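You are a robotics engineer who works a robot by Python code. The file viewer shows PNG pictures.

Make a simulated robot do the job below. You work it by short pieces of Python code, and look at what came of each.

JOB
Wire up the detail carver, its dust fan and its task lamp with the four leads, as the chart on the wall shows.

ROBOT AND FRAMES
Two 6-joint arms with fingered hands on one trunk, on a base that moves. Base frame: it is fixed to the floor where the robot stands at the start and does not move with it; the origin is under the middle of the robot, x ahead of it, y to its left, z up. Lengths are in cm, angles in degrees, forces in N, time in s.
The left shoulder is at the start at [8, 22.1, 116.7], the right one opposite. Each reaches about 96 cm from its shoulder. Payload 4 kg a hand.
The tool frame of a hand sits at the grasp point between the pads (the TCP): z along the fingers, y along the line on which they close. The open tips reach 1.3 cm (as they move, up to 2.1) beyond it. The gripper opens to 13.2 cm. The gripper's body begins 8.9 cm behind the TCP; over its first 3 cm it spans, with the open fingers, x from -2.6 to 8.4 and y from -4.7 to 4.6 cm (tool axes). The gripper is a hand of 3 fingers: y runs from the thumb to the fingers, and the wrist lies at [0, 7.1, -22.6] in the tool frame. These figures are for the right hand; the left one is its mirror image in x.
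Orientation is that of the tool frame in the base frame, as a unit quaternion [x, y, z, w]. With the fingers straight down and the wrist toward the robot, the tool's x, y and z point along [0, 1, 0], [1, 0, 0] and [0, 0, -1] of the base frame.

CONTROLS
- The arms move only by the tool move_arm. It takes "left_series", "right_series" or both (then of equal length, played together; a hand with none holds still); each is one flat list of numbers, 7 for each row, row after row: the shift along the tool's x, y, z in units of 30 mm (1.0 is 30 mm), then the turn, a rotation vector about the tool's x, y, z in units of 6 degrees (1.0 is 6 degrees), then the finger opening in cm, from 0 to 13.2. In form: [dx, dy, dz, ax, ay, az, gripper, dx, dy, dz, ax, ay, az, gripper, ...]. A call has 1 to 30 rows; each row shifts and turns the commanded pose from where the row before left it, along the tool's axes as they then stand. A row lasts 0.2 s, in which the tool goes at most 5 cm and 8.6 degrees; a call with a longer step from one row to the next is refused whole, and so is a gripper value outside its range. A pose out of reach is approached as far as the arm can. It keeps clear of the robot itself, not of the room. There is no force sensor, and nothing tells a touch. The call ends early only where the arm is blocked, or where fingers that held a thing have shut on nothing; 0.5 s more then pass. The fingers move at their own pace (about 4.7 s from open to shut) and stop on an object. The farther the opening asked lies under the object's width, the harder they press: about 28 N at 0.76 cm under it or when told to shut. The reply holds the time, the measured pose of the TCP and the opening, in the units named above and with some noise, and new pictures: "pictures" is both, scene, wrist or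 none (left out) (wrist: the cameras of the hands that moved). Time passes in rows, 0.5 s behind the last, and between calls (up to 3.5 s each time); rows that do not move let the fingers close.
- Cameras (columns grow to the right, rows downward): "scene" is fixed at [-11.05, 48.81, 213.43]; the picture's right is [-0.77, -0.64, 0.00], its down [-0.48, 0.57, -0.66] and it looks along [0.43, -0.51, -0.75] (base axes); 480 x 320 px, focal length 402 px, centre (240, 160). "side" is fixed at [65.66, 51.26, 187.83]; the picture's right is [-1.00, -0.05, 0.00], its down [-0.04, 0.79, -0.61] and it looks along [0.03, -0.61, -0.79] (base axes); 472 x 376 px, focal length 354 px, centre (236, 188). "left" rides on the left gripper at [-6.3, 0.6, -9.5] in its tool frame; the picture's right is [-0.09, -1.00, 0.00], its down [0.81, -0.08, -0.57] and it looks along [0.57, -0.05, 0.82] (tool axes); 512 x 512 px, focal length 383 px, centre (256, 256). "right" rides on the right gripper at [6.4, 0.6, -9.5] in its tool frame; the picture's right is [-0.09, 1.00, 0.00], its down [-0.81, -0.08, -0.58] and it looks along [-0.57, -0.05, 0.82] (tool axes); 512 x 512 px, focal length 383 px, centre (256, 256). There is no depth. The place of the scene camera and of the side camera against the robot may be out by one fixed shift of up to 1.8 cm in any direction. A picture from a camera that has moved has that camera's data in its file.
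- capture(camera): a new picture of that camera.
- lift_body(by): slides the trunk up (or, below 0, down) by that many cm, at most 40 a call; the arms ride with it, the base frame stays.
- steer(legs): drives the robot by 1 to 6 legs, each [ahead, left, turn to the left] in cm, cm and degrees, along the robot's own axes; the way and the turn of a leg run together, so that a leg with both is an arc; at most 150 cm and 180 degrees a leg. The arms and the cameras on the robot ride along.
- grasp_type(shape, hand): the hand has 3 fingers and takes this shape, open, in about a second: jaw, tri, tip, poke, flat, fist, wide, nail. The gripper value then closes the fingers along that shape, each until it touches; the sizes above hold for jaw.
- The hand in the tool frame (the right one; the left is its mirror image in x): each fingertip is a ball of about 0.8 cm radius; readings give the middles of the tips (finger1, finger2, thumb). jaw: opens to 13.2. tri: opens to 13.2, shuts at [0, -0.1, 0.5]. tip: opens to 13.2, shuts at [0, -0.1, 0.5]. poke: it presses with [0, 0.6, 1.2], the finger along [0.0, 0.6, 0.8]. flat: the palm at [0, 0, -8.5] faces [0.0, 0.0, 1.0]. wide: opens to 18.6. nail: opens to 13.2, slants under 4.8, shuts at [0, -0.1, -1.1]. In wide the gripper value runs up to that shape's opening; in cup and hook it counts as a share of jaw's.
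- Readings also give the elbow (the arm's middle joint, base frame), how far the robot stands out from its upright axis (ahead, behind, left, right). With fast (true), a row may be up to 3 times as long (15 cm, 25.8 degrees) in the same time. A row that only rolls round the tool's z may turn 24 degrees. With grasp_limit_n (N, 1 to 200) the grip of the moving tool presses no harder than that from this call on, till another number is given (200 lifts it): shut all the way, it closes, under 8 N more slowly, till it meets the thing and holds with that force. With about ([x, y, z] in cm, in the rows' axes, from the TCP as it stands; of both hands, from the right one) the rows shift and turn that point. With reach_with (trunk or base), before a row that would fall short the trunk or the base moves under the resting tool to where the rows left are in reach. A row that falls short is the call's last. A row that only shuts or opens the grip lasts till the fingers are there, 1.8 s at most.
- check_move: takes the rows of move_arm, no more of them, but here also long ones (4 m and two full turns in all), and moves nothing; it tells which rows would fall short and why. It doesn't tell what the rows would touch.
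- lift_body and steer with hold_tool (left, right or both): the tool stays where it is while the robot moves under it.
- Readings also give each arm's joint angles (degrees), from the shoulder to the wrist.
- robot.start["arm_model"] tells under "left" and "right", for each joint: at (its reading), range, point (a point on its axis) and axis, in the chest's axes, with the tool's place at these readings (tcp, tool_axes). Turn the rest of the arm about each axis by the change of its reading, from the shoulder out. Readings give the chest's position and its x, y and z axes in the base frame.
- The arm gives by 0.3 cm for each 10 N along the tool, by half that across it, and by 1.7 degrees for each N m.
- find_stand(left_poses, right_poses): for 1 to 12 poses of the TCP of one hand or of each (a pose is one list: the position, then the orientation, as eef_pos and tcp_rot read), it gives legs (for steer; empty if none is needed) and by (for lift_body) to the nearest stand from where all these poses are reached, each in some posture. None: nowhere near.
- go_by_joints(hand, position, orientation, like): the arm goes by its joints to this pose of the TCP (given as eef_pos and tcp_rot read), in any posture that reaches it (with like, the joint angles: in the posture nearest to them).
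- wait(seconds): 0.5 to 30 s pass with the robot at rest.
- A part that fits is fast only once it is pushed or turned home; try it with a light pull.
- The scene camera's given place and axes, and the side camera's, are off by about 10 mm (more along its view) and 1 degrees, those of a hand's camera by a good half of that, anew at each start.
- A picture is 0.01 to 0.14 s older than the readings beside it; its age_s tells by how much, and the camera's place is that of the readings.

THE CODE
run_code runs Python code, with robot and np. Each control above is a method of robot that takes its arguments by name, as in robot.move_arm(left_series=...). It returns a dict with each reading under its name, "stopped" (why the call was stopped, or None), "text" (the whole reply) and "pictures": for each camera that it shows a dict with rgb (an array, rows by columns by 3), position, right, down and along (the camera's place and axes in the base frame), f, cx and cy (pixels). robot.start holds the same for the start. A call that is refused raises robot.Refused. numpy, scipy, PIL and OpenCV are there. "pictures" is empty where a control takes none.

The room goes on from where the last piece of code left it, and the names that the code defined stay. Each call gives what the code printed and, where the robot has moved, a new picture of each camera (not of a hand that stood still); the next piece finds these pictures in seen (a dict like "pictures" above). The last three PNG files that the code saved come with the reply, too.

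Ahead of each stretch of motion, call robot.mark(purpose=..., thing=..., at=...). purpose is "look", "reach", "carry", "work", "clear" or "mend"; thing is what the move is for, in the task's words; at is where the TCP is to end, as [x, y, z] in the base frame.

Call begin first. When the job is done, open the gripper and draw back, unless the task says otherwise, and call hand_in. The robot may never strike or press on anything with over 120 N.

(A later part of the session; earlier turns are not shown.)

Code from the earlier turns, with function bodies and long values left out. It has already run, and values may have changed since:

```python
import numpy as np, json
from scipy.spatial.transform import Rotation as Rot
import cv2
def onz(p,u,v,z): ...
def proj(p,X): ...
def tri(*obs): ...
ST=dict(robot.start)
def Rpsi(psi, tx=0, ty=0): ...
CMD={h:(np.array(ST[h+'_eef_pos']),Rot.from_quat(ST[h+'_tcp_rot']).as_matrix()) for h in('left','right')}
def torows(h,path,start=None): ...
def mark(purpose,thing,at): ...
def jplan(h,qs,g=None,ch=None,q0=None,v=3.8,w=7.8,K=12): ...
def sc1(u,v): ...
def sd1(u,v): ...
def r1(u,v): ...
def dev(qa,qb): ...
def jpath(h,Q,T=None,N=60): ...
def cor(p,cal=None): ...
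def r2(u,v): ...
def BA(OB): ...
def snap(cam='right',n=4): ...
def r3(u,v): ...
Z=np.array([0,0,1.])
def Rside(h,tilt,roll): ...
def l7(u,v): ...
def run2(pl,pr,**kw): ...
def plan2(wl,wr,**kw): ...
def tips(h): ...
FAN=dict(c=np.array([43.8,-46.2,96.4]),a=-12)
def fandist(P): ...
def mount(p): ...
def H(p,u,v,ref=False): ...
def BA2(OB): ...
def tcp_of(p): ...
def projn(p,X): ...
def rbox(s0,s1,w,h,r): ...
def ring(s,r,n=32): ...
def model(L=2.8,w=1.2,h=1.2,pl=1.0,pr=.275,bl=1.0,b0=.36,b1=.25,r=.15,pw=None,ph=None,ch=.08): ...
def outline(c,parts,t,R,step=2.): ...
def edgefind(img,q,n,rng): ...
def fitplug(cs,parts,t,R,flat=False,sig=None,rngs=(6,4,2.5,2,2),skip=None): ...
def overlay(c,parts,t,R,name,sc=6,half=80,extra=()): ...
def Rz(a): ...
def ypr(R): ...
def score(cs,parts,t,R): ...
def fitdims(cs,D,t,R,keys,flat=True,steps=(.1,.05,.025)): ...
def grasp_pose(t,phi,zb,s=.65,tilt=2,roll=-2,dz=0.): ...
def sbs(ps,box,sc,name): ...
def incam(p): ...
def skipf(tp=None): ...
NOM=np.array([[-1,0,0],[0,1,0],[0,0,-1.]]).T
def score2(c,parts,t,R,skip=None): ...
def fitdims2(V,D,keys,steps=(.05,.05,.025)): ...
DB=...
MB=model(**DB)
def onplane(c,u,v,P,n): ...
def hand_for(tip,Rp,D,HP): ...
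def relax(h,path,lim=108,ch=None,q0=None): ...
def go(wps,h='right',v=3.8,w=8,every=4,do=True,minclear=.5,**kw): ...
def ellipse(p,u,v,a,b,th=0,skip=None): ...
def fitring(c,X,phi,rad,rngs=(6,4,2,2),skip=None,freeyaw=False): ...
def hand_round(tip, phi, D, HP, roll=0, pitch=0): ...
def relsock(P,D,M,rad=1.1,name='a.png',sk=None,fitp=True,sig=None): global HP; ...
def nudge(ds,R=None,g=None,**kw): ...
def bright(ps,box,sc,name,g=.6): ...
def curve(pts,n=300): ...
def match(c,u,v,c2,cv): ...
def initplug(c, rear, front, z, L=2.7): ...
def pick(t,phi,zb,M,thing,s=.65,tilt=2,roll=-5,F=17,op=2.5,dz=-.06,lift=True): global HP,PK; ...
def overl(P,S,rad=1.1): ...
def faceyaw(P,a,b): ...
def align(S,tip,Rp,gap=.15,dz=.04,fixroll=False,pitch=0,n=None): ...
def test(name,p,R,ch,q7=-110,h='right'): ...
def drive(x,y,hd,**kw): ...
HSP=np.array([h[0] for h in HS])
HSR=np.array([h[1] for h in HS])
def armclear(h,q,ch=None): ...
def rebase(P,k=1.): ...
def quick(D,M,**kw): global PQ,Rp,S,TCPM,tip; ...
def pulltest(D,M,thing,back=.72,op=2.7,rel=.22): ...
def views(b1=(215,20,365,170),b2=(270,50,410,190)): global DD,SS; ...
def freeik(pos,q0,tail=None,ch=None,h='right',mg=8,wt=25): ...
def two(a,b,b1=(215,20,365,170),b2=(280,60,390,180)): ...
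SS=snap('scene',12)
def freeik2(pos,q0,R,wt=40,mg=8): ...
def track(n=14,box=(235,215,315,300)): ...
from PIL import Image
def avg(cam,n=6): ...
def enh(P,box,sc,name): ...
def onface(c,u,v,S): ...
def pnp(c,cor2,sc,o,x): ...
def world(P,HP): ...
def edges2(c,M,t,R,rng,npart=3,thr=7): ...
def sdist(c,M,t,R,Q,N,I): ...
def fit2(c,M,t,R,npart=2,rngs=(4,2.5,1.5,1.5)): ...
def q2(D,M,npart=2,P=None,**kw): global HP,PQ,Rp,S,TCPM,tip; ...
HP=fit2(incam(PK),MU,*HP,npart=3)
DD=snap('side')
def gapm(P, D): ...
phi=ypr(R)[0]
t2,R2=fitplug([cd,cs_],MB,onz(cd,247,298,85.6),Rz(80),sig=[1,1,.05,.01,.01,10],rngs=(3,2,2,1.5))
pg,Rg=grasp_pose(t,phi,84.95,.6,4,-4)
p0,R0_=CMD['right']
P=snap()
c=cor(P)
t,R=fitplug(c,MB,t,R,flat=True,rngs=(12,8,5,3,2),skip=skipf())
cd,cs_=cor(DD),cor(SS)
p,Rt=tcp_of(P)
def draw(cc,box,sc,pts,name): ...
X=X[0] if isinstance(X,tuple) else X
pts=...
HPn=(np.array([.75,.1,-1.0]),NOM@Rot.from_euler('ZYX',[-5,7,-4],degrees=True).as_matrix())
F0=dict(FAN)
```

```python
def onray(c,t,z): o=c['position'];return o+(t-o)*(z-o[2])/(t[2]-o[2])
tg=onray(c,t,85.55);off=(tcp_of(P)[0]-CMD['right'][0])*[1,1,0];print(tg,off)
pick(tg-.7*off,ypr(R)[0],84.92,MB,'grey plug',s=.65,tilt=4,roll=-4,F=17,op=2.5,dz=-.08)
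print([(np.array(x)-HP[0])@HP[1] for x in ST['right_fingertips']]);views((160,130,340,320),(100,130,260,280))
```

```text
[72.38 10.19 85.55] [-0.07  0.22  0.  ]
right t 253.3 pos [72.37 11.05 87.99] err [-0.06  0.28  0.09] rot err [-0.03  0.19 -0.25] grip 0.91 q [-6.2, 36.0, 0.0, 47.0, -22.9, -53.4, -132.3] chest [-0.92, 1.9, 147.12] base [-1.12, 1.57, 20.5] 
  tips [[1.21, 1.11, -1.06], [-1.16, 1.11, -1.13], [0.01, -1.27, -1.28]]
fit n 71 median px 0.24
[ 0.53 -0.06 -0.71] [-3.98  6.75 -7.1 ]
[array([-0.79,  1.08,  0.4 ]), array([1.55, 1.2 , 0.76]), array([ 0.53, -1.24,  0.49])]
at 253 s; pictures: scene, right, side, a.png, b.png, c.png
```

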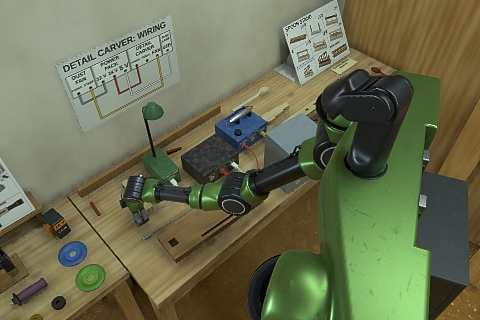

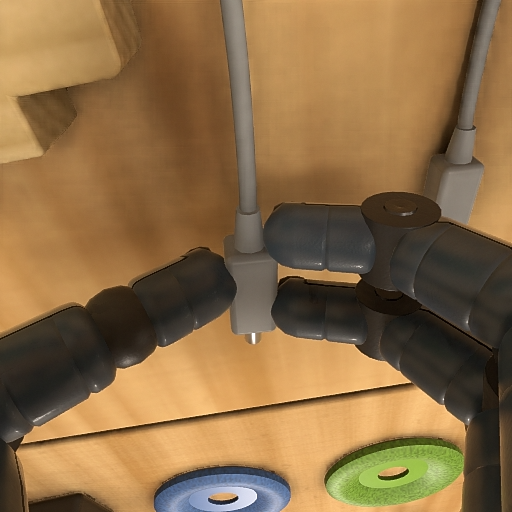

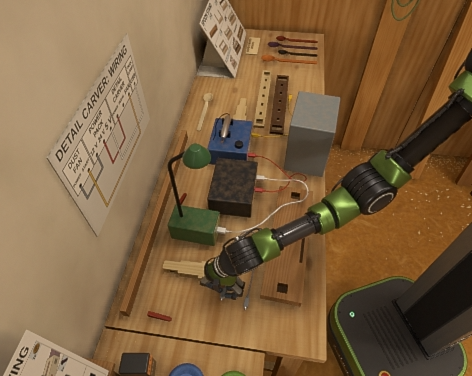

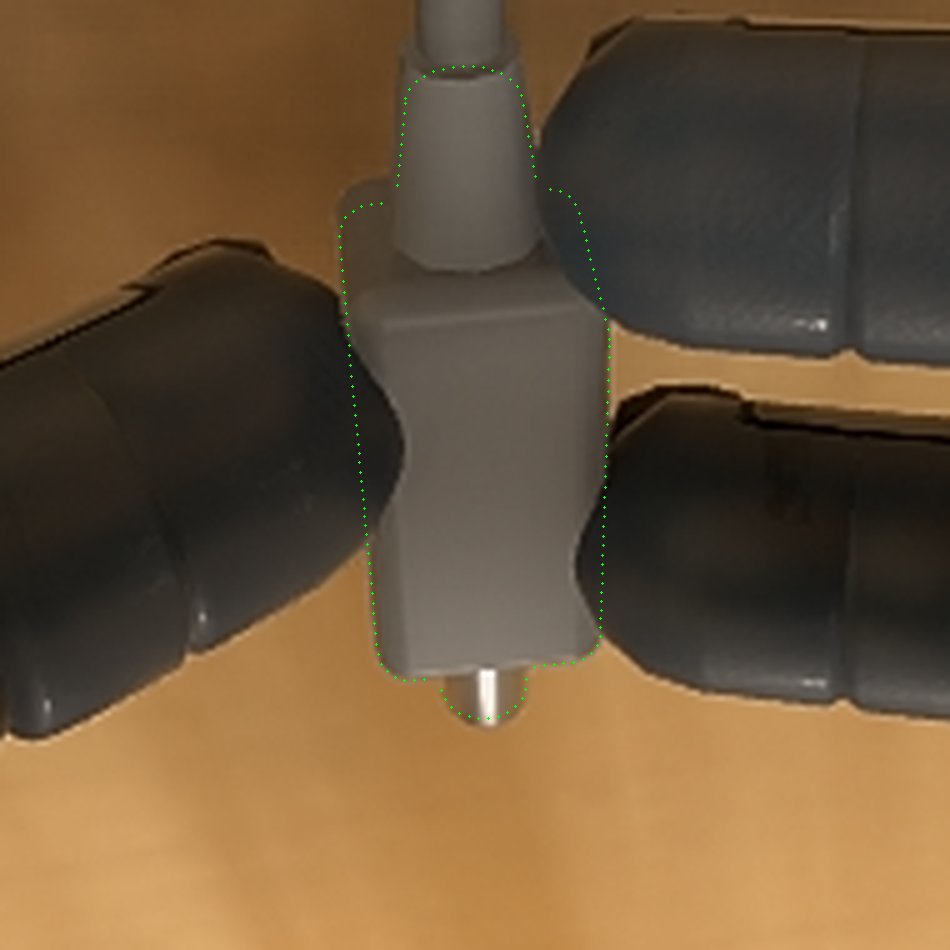

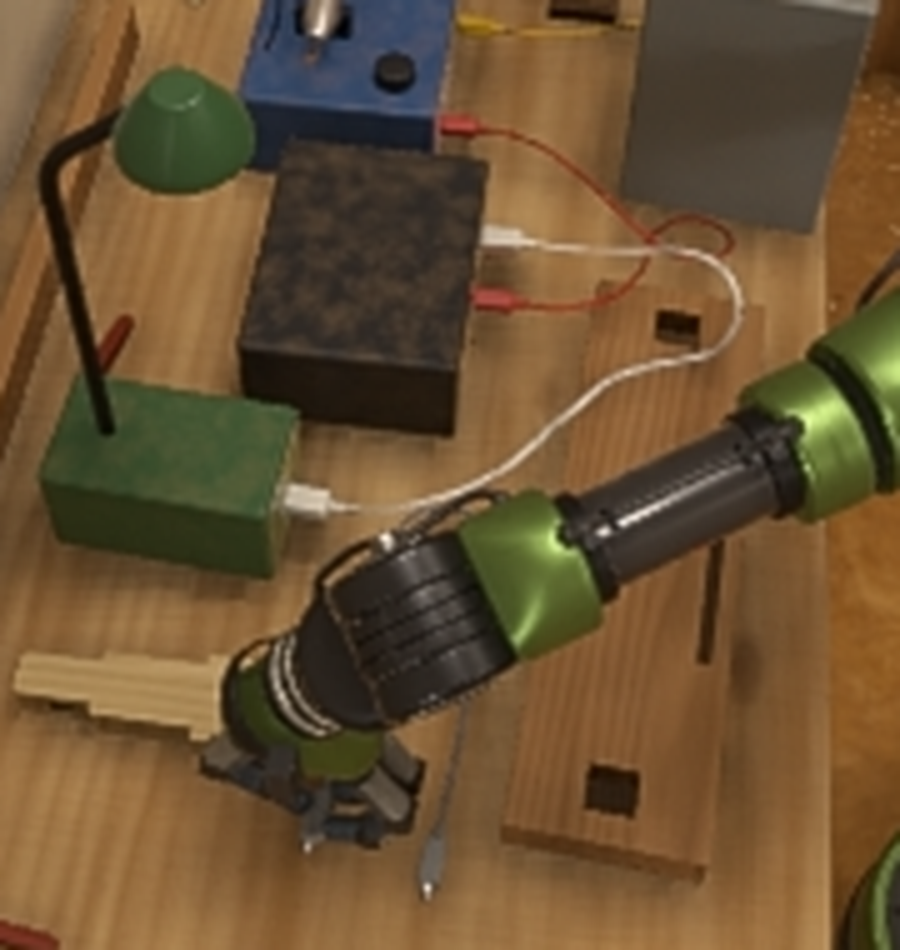

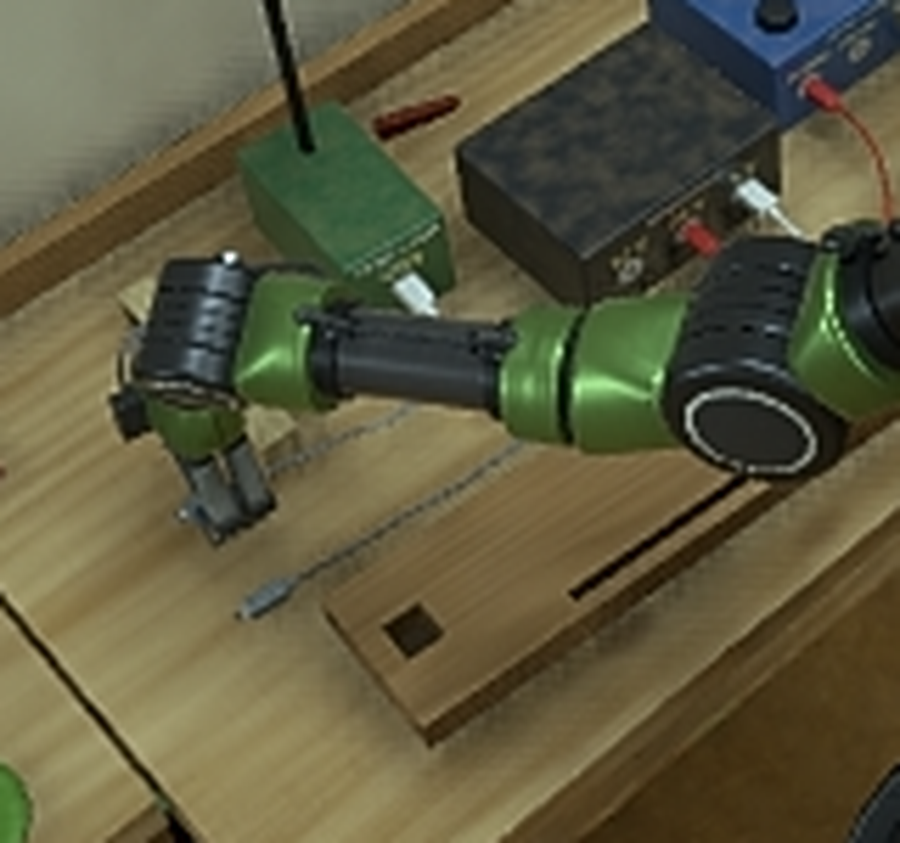

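```python
PH=-5.8;SK=np.array([64.55,-20.7,89.3]);HP=(np.array([.75,-.03,-1.]),NOM@Rot.from_euler('ZYX',[-4,5,-7],degrees=True).as_matrix())
pp,Rr=hand_round(SK-Rz(PH)[:,0]*1.6,PH,DB,HP,0);mark('carry','grey lead to PACK 12 V',pp)
go([((69.5,8,104),Rpsi(152,0,-25)),((66.5,7,121),Rpsi(125,0,-52)),((64.5,9.5,138),Rpsi(100,0,-78))],v=3.8)
views((160,170,340,360),(80,120,240,280))
```

```text
0 [72.1 10.4 89.7] [  -5.   33.    0.   54.  -21.  -56. -133.] e 0.0 m 39 elb [ 35.  -6. 118.] wr [ 66.   9. 113.]
4 [ 69.5   8.  104.1] [  -2.   19.    0.   96.  -18.  -73. -121.] e 0.0 m 42 elb [ 29. -10. 113.] wr [ 59.   3. 125.]
8 [ 67.   7. 118.] [ -7.  14.   0. 121. -31. -83. -96.] e 0.0 m 26 elb [ 26. -10. 112.] wr [ 49.   2. 133.]
12 [ 65.1   8.3 132.5] [-20.  20.   0. 128. -61. -90. -76.] e 0.0 m 19 elb [ 26.  -5. 113.] wr [ 43.   9. 140.]
14 [ 64.5   9.5 138. ] [-26.  25.   0. 125. -74. -92. -69.] e 0.0 m 22 elb [ 28.  -2. 115.] wr [ 42.  13. 143.]
rows 15 margin 18.9 arm-fan 21.8 every row is in reach
right t 256.9 pos [ 64.67   9.65 137.97] err [ 0.17  0.15 -0.03] rot err [ 0.11  0.15 -0.3 ] grip 0.84 q [-25.8, 25.5, 0.0, 125.0, -74.5, -91.9, -68.9] chest [-0.81, 1.84, 147.11] base [-1.12, 1.57, 20.5] 
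  tips [[1.21, 1.11, -1.06], [-1.21, 1.1, -1.11], [0.01, -1.27, -1.28]]
at 257 s; pictures: scene, right, side, b.png, c.png
```

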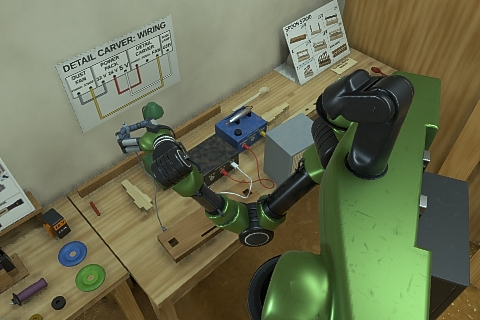

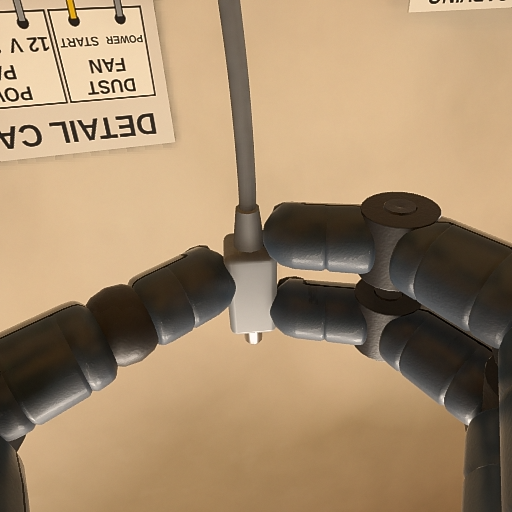

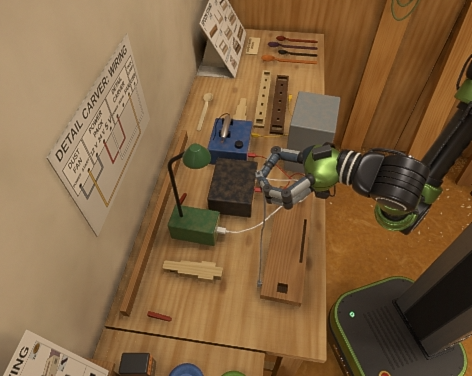

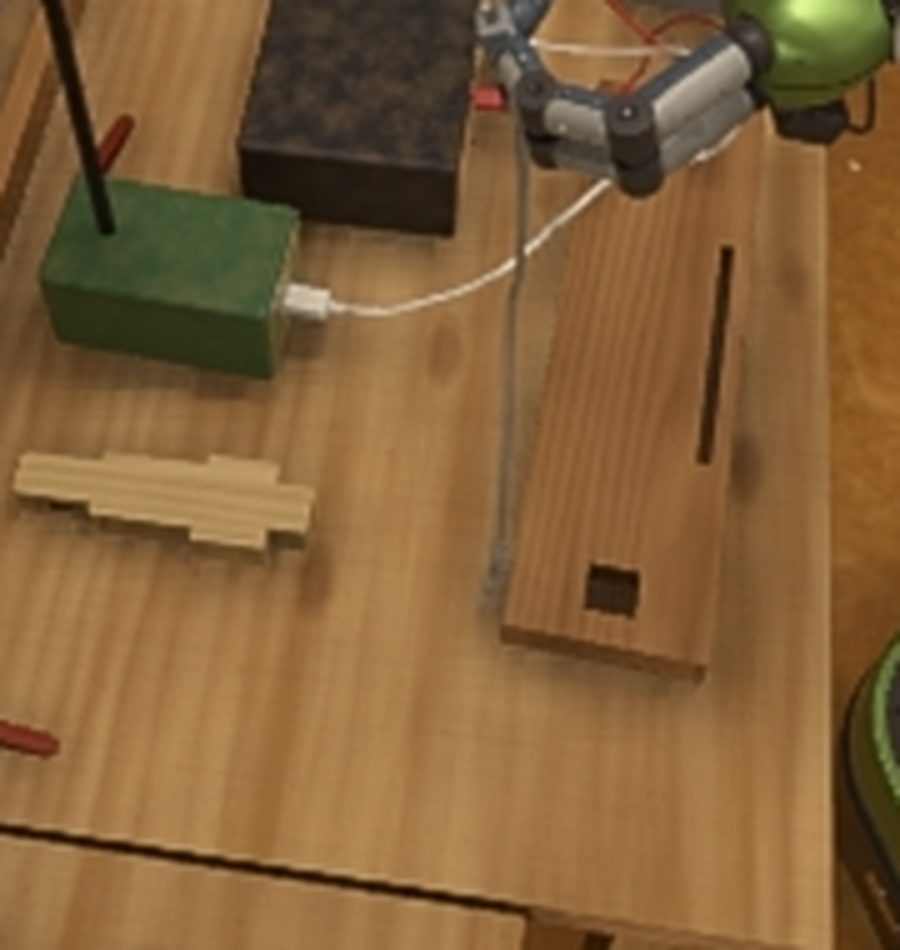

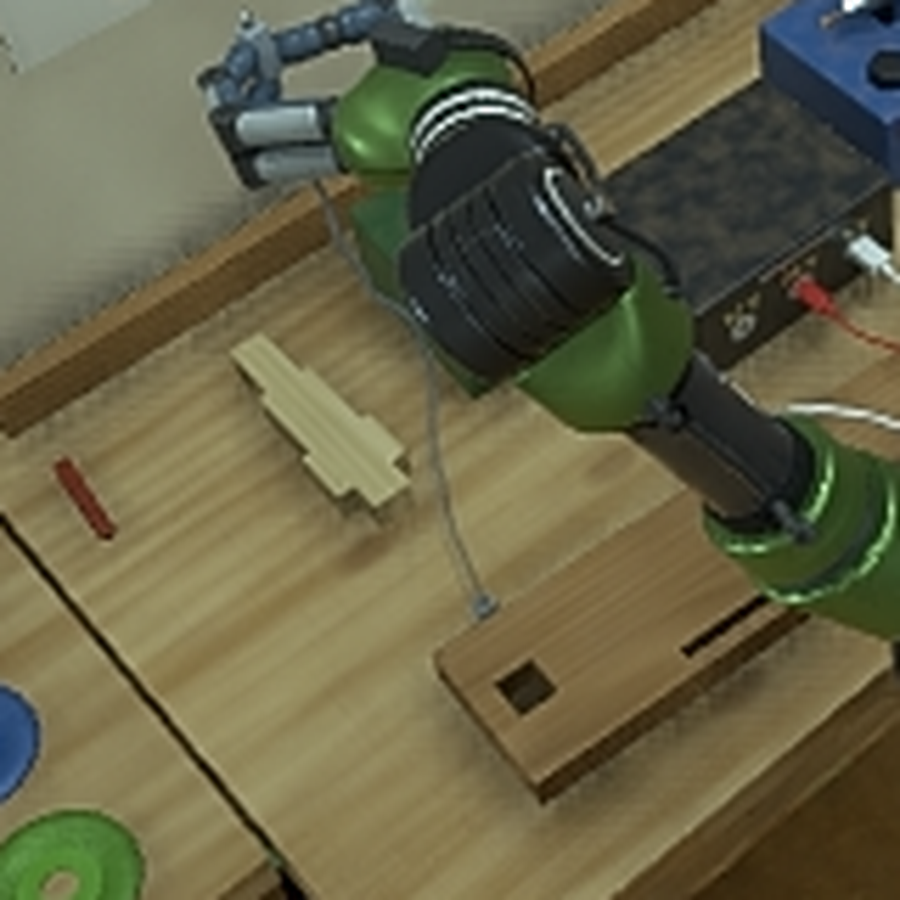

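```python
go([((63,8,143.3),Rpsi(94,0,-84)),((58,4,143.6),Rpsi(85,0,-86)),((54.5,1.8,142.6),Rpsi(80,0,-86)),((54.3,1.5,141.2),Rpsi(80,0,-86))],v=1.7)
views((200,170,340,320),(120,150,240,280))
```

```text
0 [ 64.4   9.4 139.1] [-26.  26.   0. 125. -76. -92. -69.] e 0.0 m 22 elb [ 28.  -2. 115.] wr [ 41.  13. 143.]
4 [ 62.1   7.2 143.4] [-29.  29.   0. 127. -86. -93. -69.] e 0.0 m 20 elb [ 28.   0. 116.] wr [ 39.  14. 146.]
8 [ 56.4   3.  143.4] [-34.  25.   0. 133. -99. -97. -71.] e 0.0 m 14 elb [ 25.  -1. 115.] wr [ 35.  13. 145.]
11 [ 54.3   1.5 141.2] [ -35.   20.    0.  135. -103. -100.  -69.] e 0.0 m 12 elb [ 23.  -2. 113.] wr [ 33.  12. 143.]
rows 12 margin 12.1 arm-fan 30.2 every row is in reach
right t 261.8 pos [ 54.32   1.53 141.2 ] err [0.02 0.03 0.  ] rot err [ 0.05 -0.02 -0.16] grip 0.84 q [-35.7, 20.5, 0.0, 135.2, -103.8, -99.6, -68.8] chest [-0.85, 1.83, 147.11] base [-1.12, 1.57, 20.5] 
  tips [[1.21, 1.11, -1.06], [-1.21, 1.1, -1.11], [-0.06, -1.27, -1.16]]
at 262 s; pictures: scene, right, side, b.png, c.png
```

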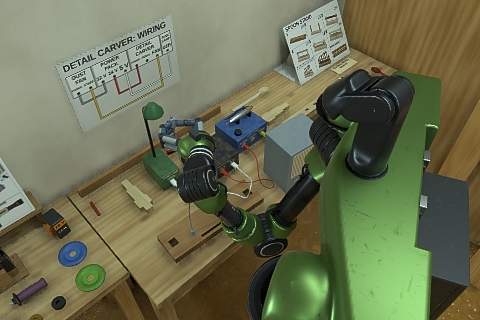

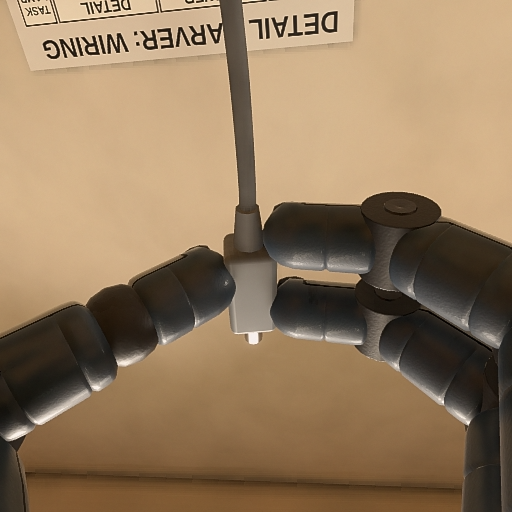

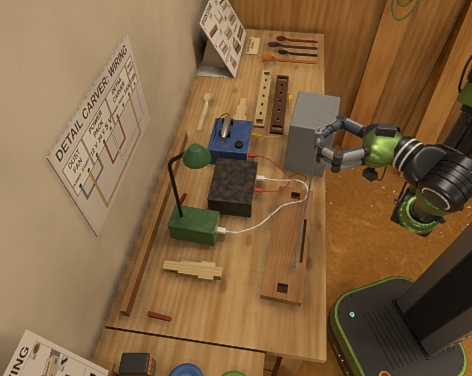

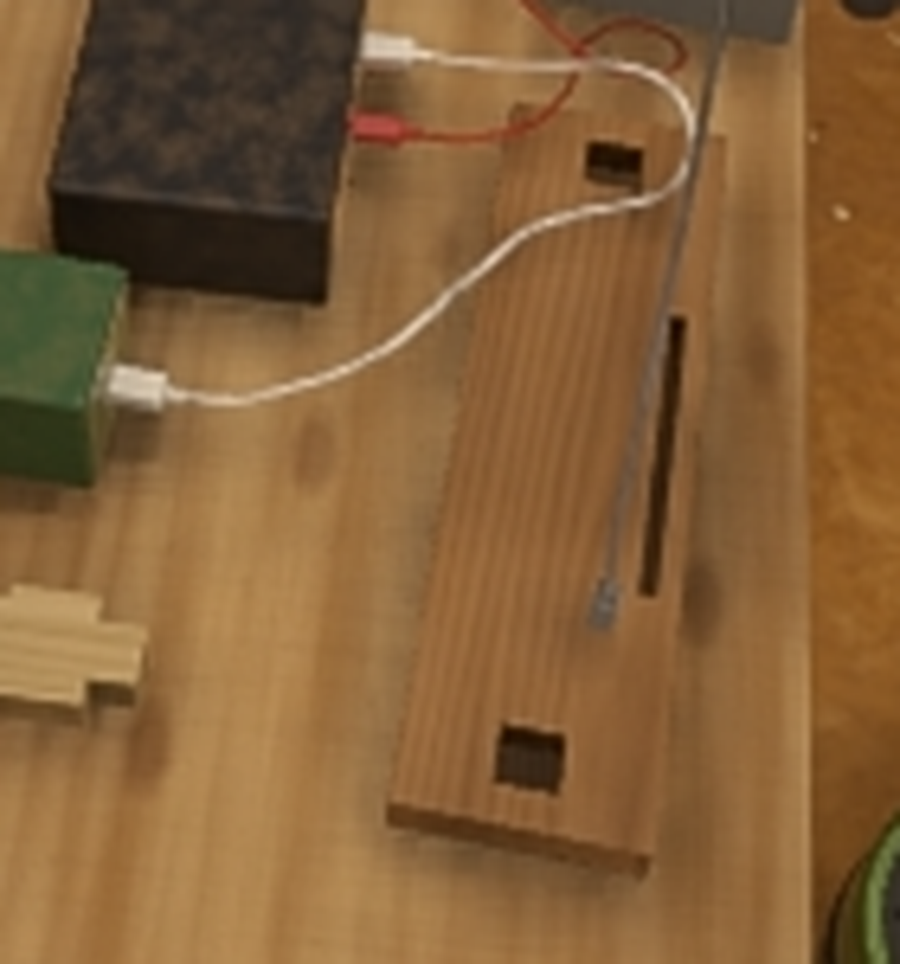

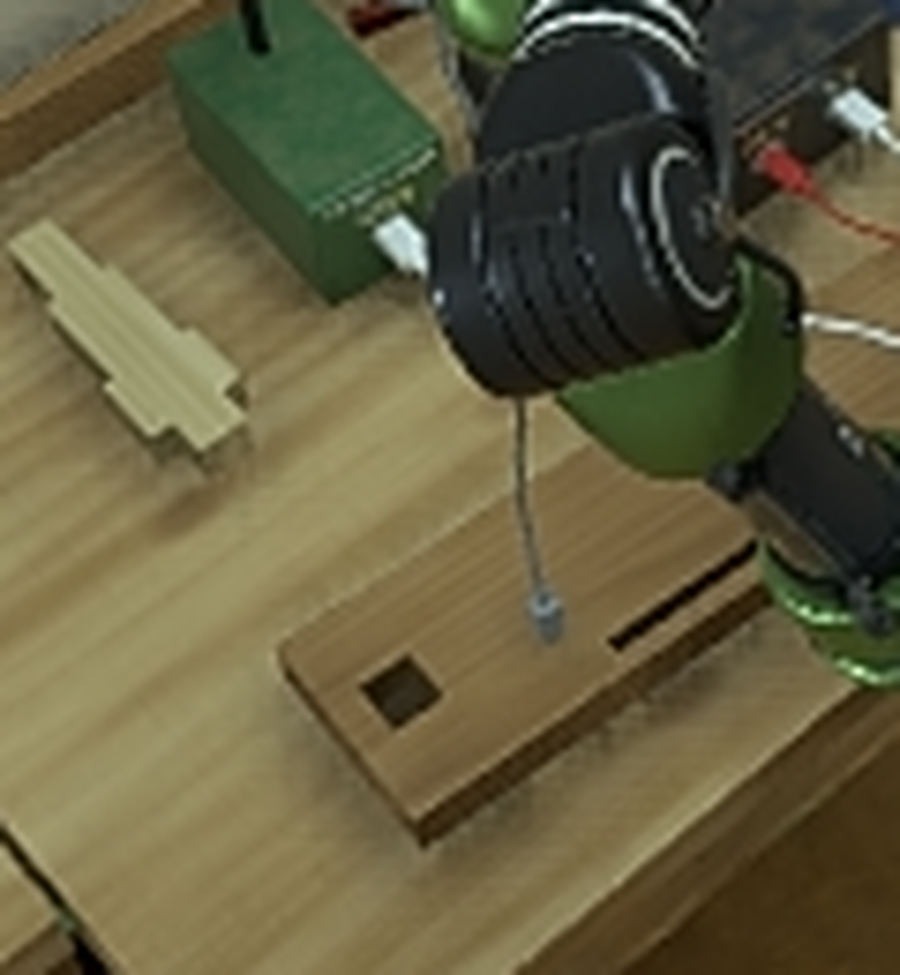

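```python
P=snap();HP=fitplug(incam(P),MB,*HP,rngs=(6,4,2,2),skip=skipf());print(HP[0],ypr(NOM.T@HP[1]));overlay(incam(P),MB,*HP,'a.png',sc=5,half=95)
pp,Rr=hand_round(SK-Rz(PH)[:,0]*1.5,PH,DB,HP,0)
go([((57,-1,138.5),Rpsi(80,0,-78)),((60.5,-8,131),Rpsi(78,0,-66)),((61,-18,120),Rpsi(78,0,-48)),((59,-24,108),Rpsi(80,0,-27)),((58.5,-22,97),Rpsi(85,0,-10)),(pp+[-.5,0,2.5],Rr),(pp,Rr)],v=3.3)
P=snap();S,tip,Rp=relsock(P,DB,MB,sig=[.2,.2,.2,4,4,4])
views((200,130,380,320),(150,130,330,290))
```

```text
fit n 80 median px 0.13
[ 0.8  -0.05 -0.83] [-3.15  3.55 -4.06]
0 [ 55.4   0.7 140.3] [ -33.   21.    0.  135. -100. -100.  -70.] e 0.0 m 12 elb [ 24.  -3. 113.] wr [ 35.  12. 143.]
4 [ 60.4  -7.3 131.7] [ -16.   16.    0.  135.  -82. -105.  -76.] e 0.0 m 10 elb [ 26.  -8. 112.] wr [ 41.   4. 141.]
8 [ 61.  -16.2 122.4] [   2.    9.    0.  135.  -64. -106.  -81.] e 0.0 m 9 elb [ 23. -13. 111.] wr [ 45.  -6. 136.]
12 [ 59.5 -23.2 111.6] [  17.    5.    0.  128.  -49. -105.  -89.] e 0.0 m 10 elb [ 21. -16. 110.] wr [ 49. -14. 130.]
16 [ 58.5 -22.5  99.2] [  19.    5.    0.  109.  -43. -103.  -92.] e 0.0 m 12 elb [ 21. -16. 110.] wr [ 54. -15. 121.]
20 [ 60.3 -20.2  88.5] [ 17.  11.   0.  85. -41. -96. -87.] e 0.0 m 19 elb [ 25. -15. 111.] wr [ 59. -13. 111.]
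rows 21 margin 8.6 arm-fan 9.1 every row is in reach
right t 266.8 pos [ 60.24 -20.08  88.56] err [-0.04  0.09  0.03] rot err [ 0.05 -0.02  0.01] grip 0.89 q [16.3, 10.4, 0.0, 86.3, -40.5, -96.9, -86.8] chest [-0.76, 1.7, 147.05] base [-1.12, 1.57, 20.5] 
  tips [[1.21, 1.11, -1.06], [-1.21, 1.1, -1.11], [0.03, -1.27, -1.24]]
fit n 76 median px 0.34
ring [ 64.5  -20.76  89.19  -5.8 ] n 79 med 0.04
in hand [ 0.81 -0.06 -0.84] [-3.35  4.32 -4.96] tip [-2.82 -0.27 -0.57]
tip rel socket [-1.46  0.28  0.01] ypr [-0.25  0.84 -4.96] tcp-cmd [-0.    0.23 -0.05]
at 267 s; pictures: scene, right, side, a.png, b.png, c.png
```

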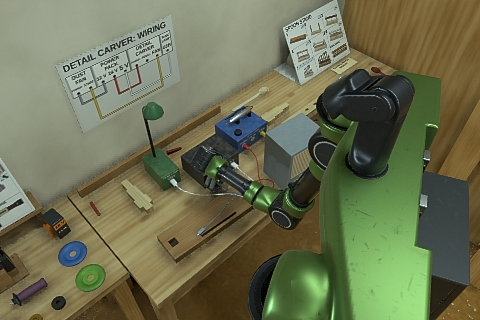

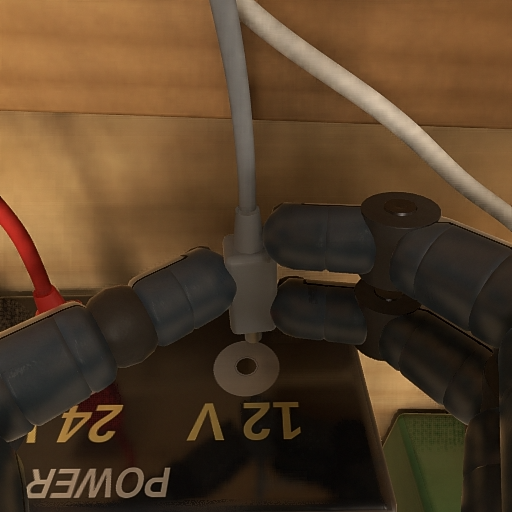

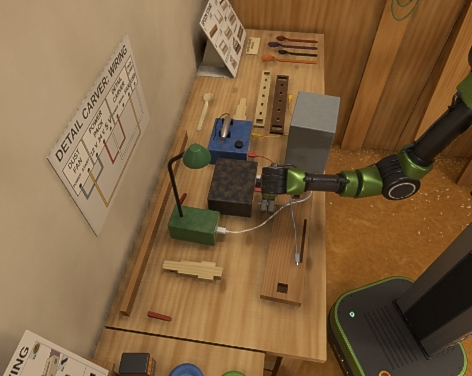

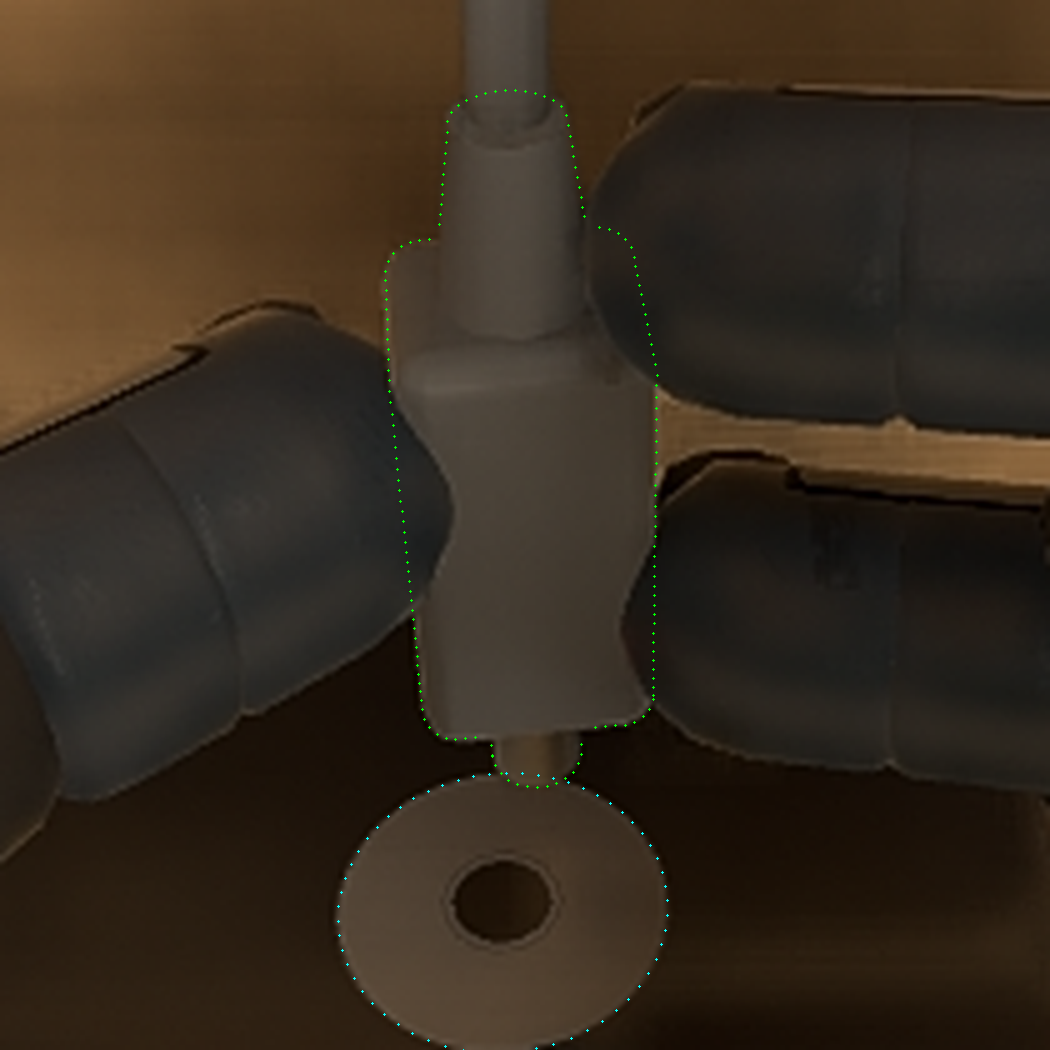

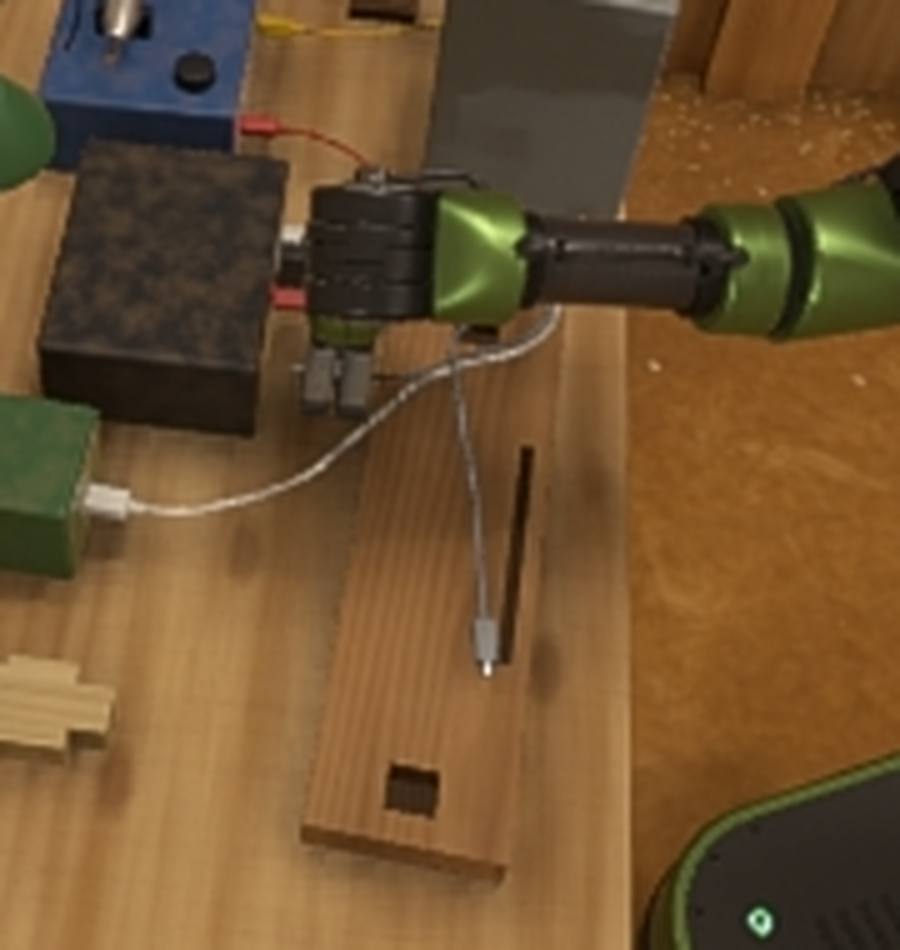

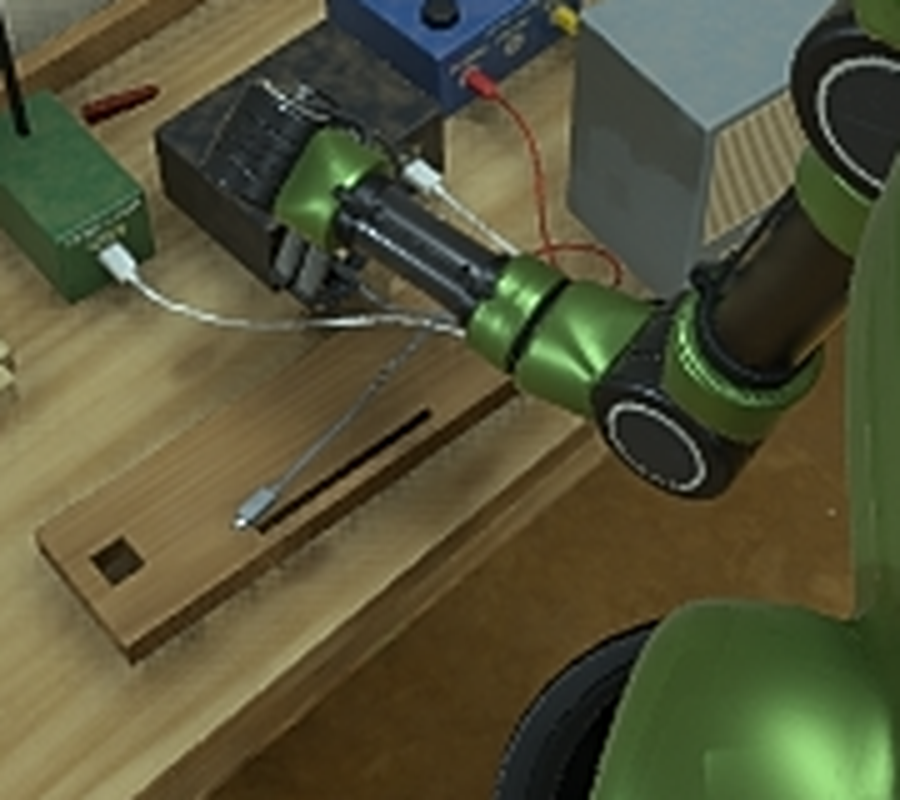

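```python
SK=S.copy();TCPM=tcp_of(P)[0];align(S,tip,Rp,gap=.1,dz=-.07)
d=quick(DB,MB);Pa=PQ
if abs(d[1])<.2 and abs(d[2]+.08)<.2:
    mark('work','grey plug into PACK 12 V',CMD['right'][0]+Rz(PH)[:,0]*1.2)
    e=(-d[1]-.01,-d[2]-.09);nudge([(.05,*e),(.4,*e),(.8,*e)]);print(quick(DB,MB[:2]))
bright([Pa,PQ],(205,285,305,385),6,'b.png')
```

```text
right t 267.8 pos [ 61.56 -20.29  88.47] err [-0.06  0.31  0.07] rot err [-0.1   0.25 -0.36] grip 0.89 q [17.0, 12.0, 0.0, 84.1, -40.5, -95.4, -86.3] chest [-0.73, 1.71, 147.05] base [-1.12, 1.57, 20.5] 
  tips [[1.21, 1.11, -1.06], [-1.21, 1.1, -1.11], [0.03, -1.27, -1.24]]
fit n 72 median px 0.21
ring [ 64.36 -20.78  89.33  -5.8 ] n 53 med 0.06
in hand [ 0.83 -0.05 -0.88] [-3.45  4.57 -6.26] tip [-2.8  -0.26 -0.59]
tip rel socket [-0.16 -0.06 -0.04] ypr [-0.38  0.33 -6.2 ] tcp-cmd [-0.17  0.15  0.1 ]
right t 268.9 pos [ 62.06 -20.48  88.52] err [-0.36  0.15  0.17] rot err [-0.11  0.14 -0.25] grip 0.89 q [17.2, 13.0, 0.0, 82.4, -40.5, -94.8, -86.1] chest [-0.89, 1.69, 147.08] base [-1.13, 1.57, 20.5] 
  tips [[1.21, 1.11, -1.06], [-1.21, 1.1, -1.11], [0.03, -1.27, -1.24]]
fit n 61 median px 0.22
ring [ 64.55 -20.74  89.34  -5.8 ] n 48 med 0.05
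in hand [ 0.86 -0.05 -0.87] [-2.45  3.6  -6.49] tip [-2.77 -0.21 -0.65]
tip rel socket [ 0.35 -0.01 -0.09] ypr [ 0.75 -0.55 -6.51] tcp-cmd [-0.25  0.15  0.05]
[ 0.35 -0.01 -0.09]
at 269 s; pictures: scene, right, side, a.png, b.png
```

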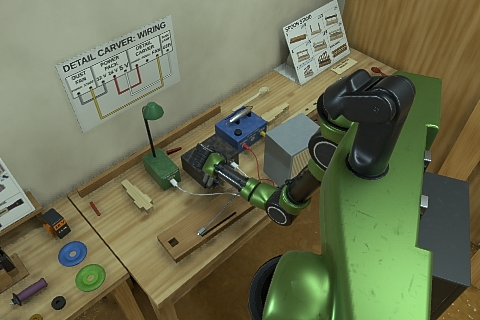

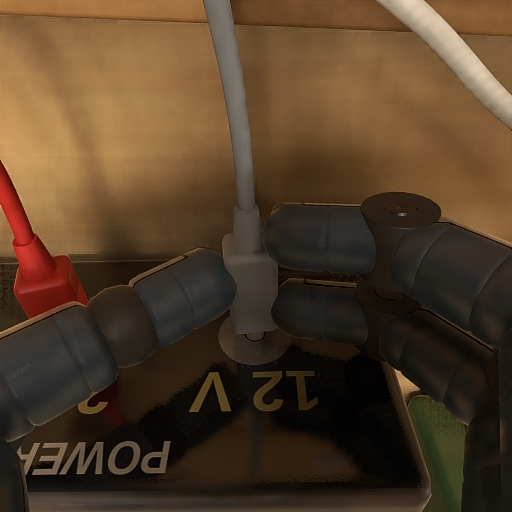

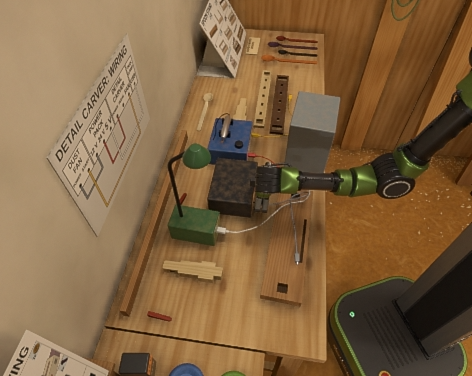

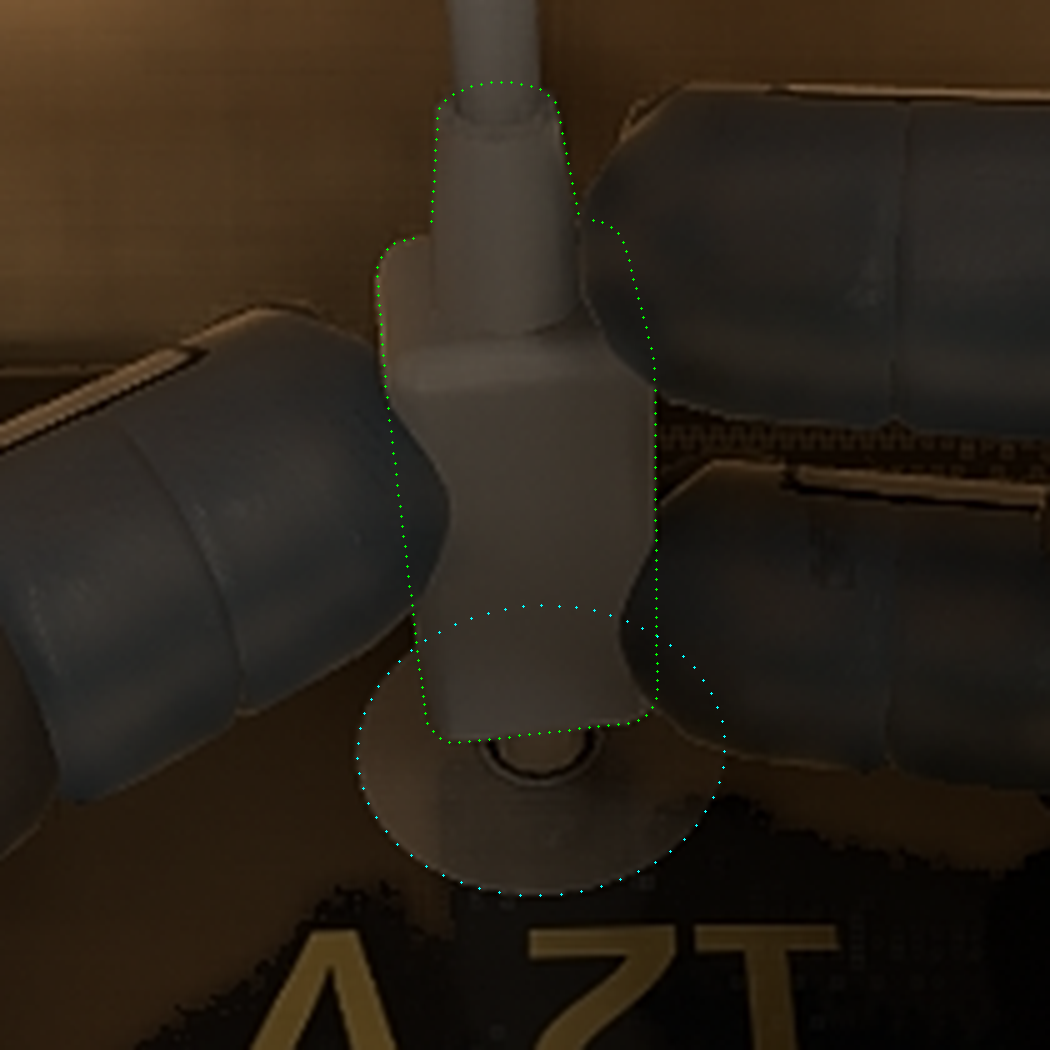

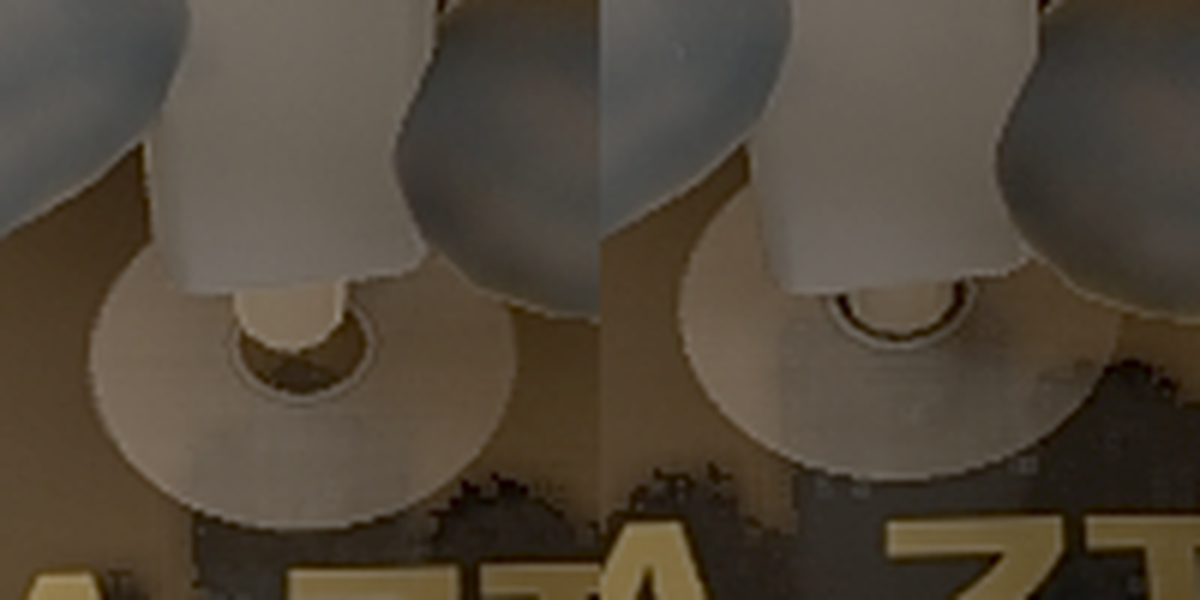

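```python
nudge([(.4,0,0),(.8,0,0),(1.15,0,0)]);print(quick(DB,MB[:2]),gapm(PQ,DB),[(np.array(x)-HP[0])@HP[1] for x in ST['right_fingertips']])
```

```text
right t 270.0 pos [ 62.89 -20.38  88.44] err [-0.67  0.37  0.09] rot err [ 0.01  0.25 -0.24] grip 0.91 q [17.2, 14.5, 0.0, 80.2, -40.5, -94.4, -85.8] chest [-1.11, 1.87, 147.08] base [-1.13, 1.57, 20.5] 
  tips [[1.21, 1.11, -1.06], [-1.21, 1.1, -1.11], [0.03, -1.27, -1.24]]
fit n 61 median px 0.15
ring [ 64.44 -20.8   89.38  -5.8 ] n 32 med 0.03
in hand [ 0.91 -0.05 -0.87] [-2.99  3.15 -6.63] tip [-2.73 -0.24 -0.67]
tip rel socket [ 1.08 -0.   -0.13] ypr [ 0.1  -1.   -6.77] tcp-cmd [-0.72  0.13  0.03]
[ 1.08 -0.   -0.13] 0.027 [array([-0.37,  1.11,  0.3 ]), array([2.04, 1.21, 0.5 ]), array([ 0.92, -1.22,  0.28])]
at 270 s; pictures: scene, right, side, a.png
```

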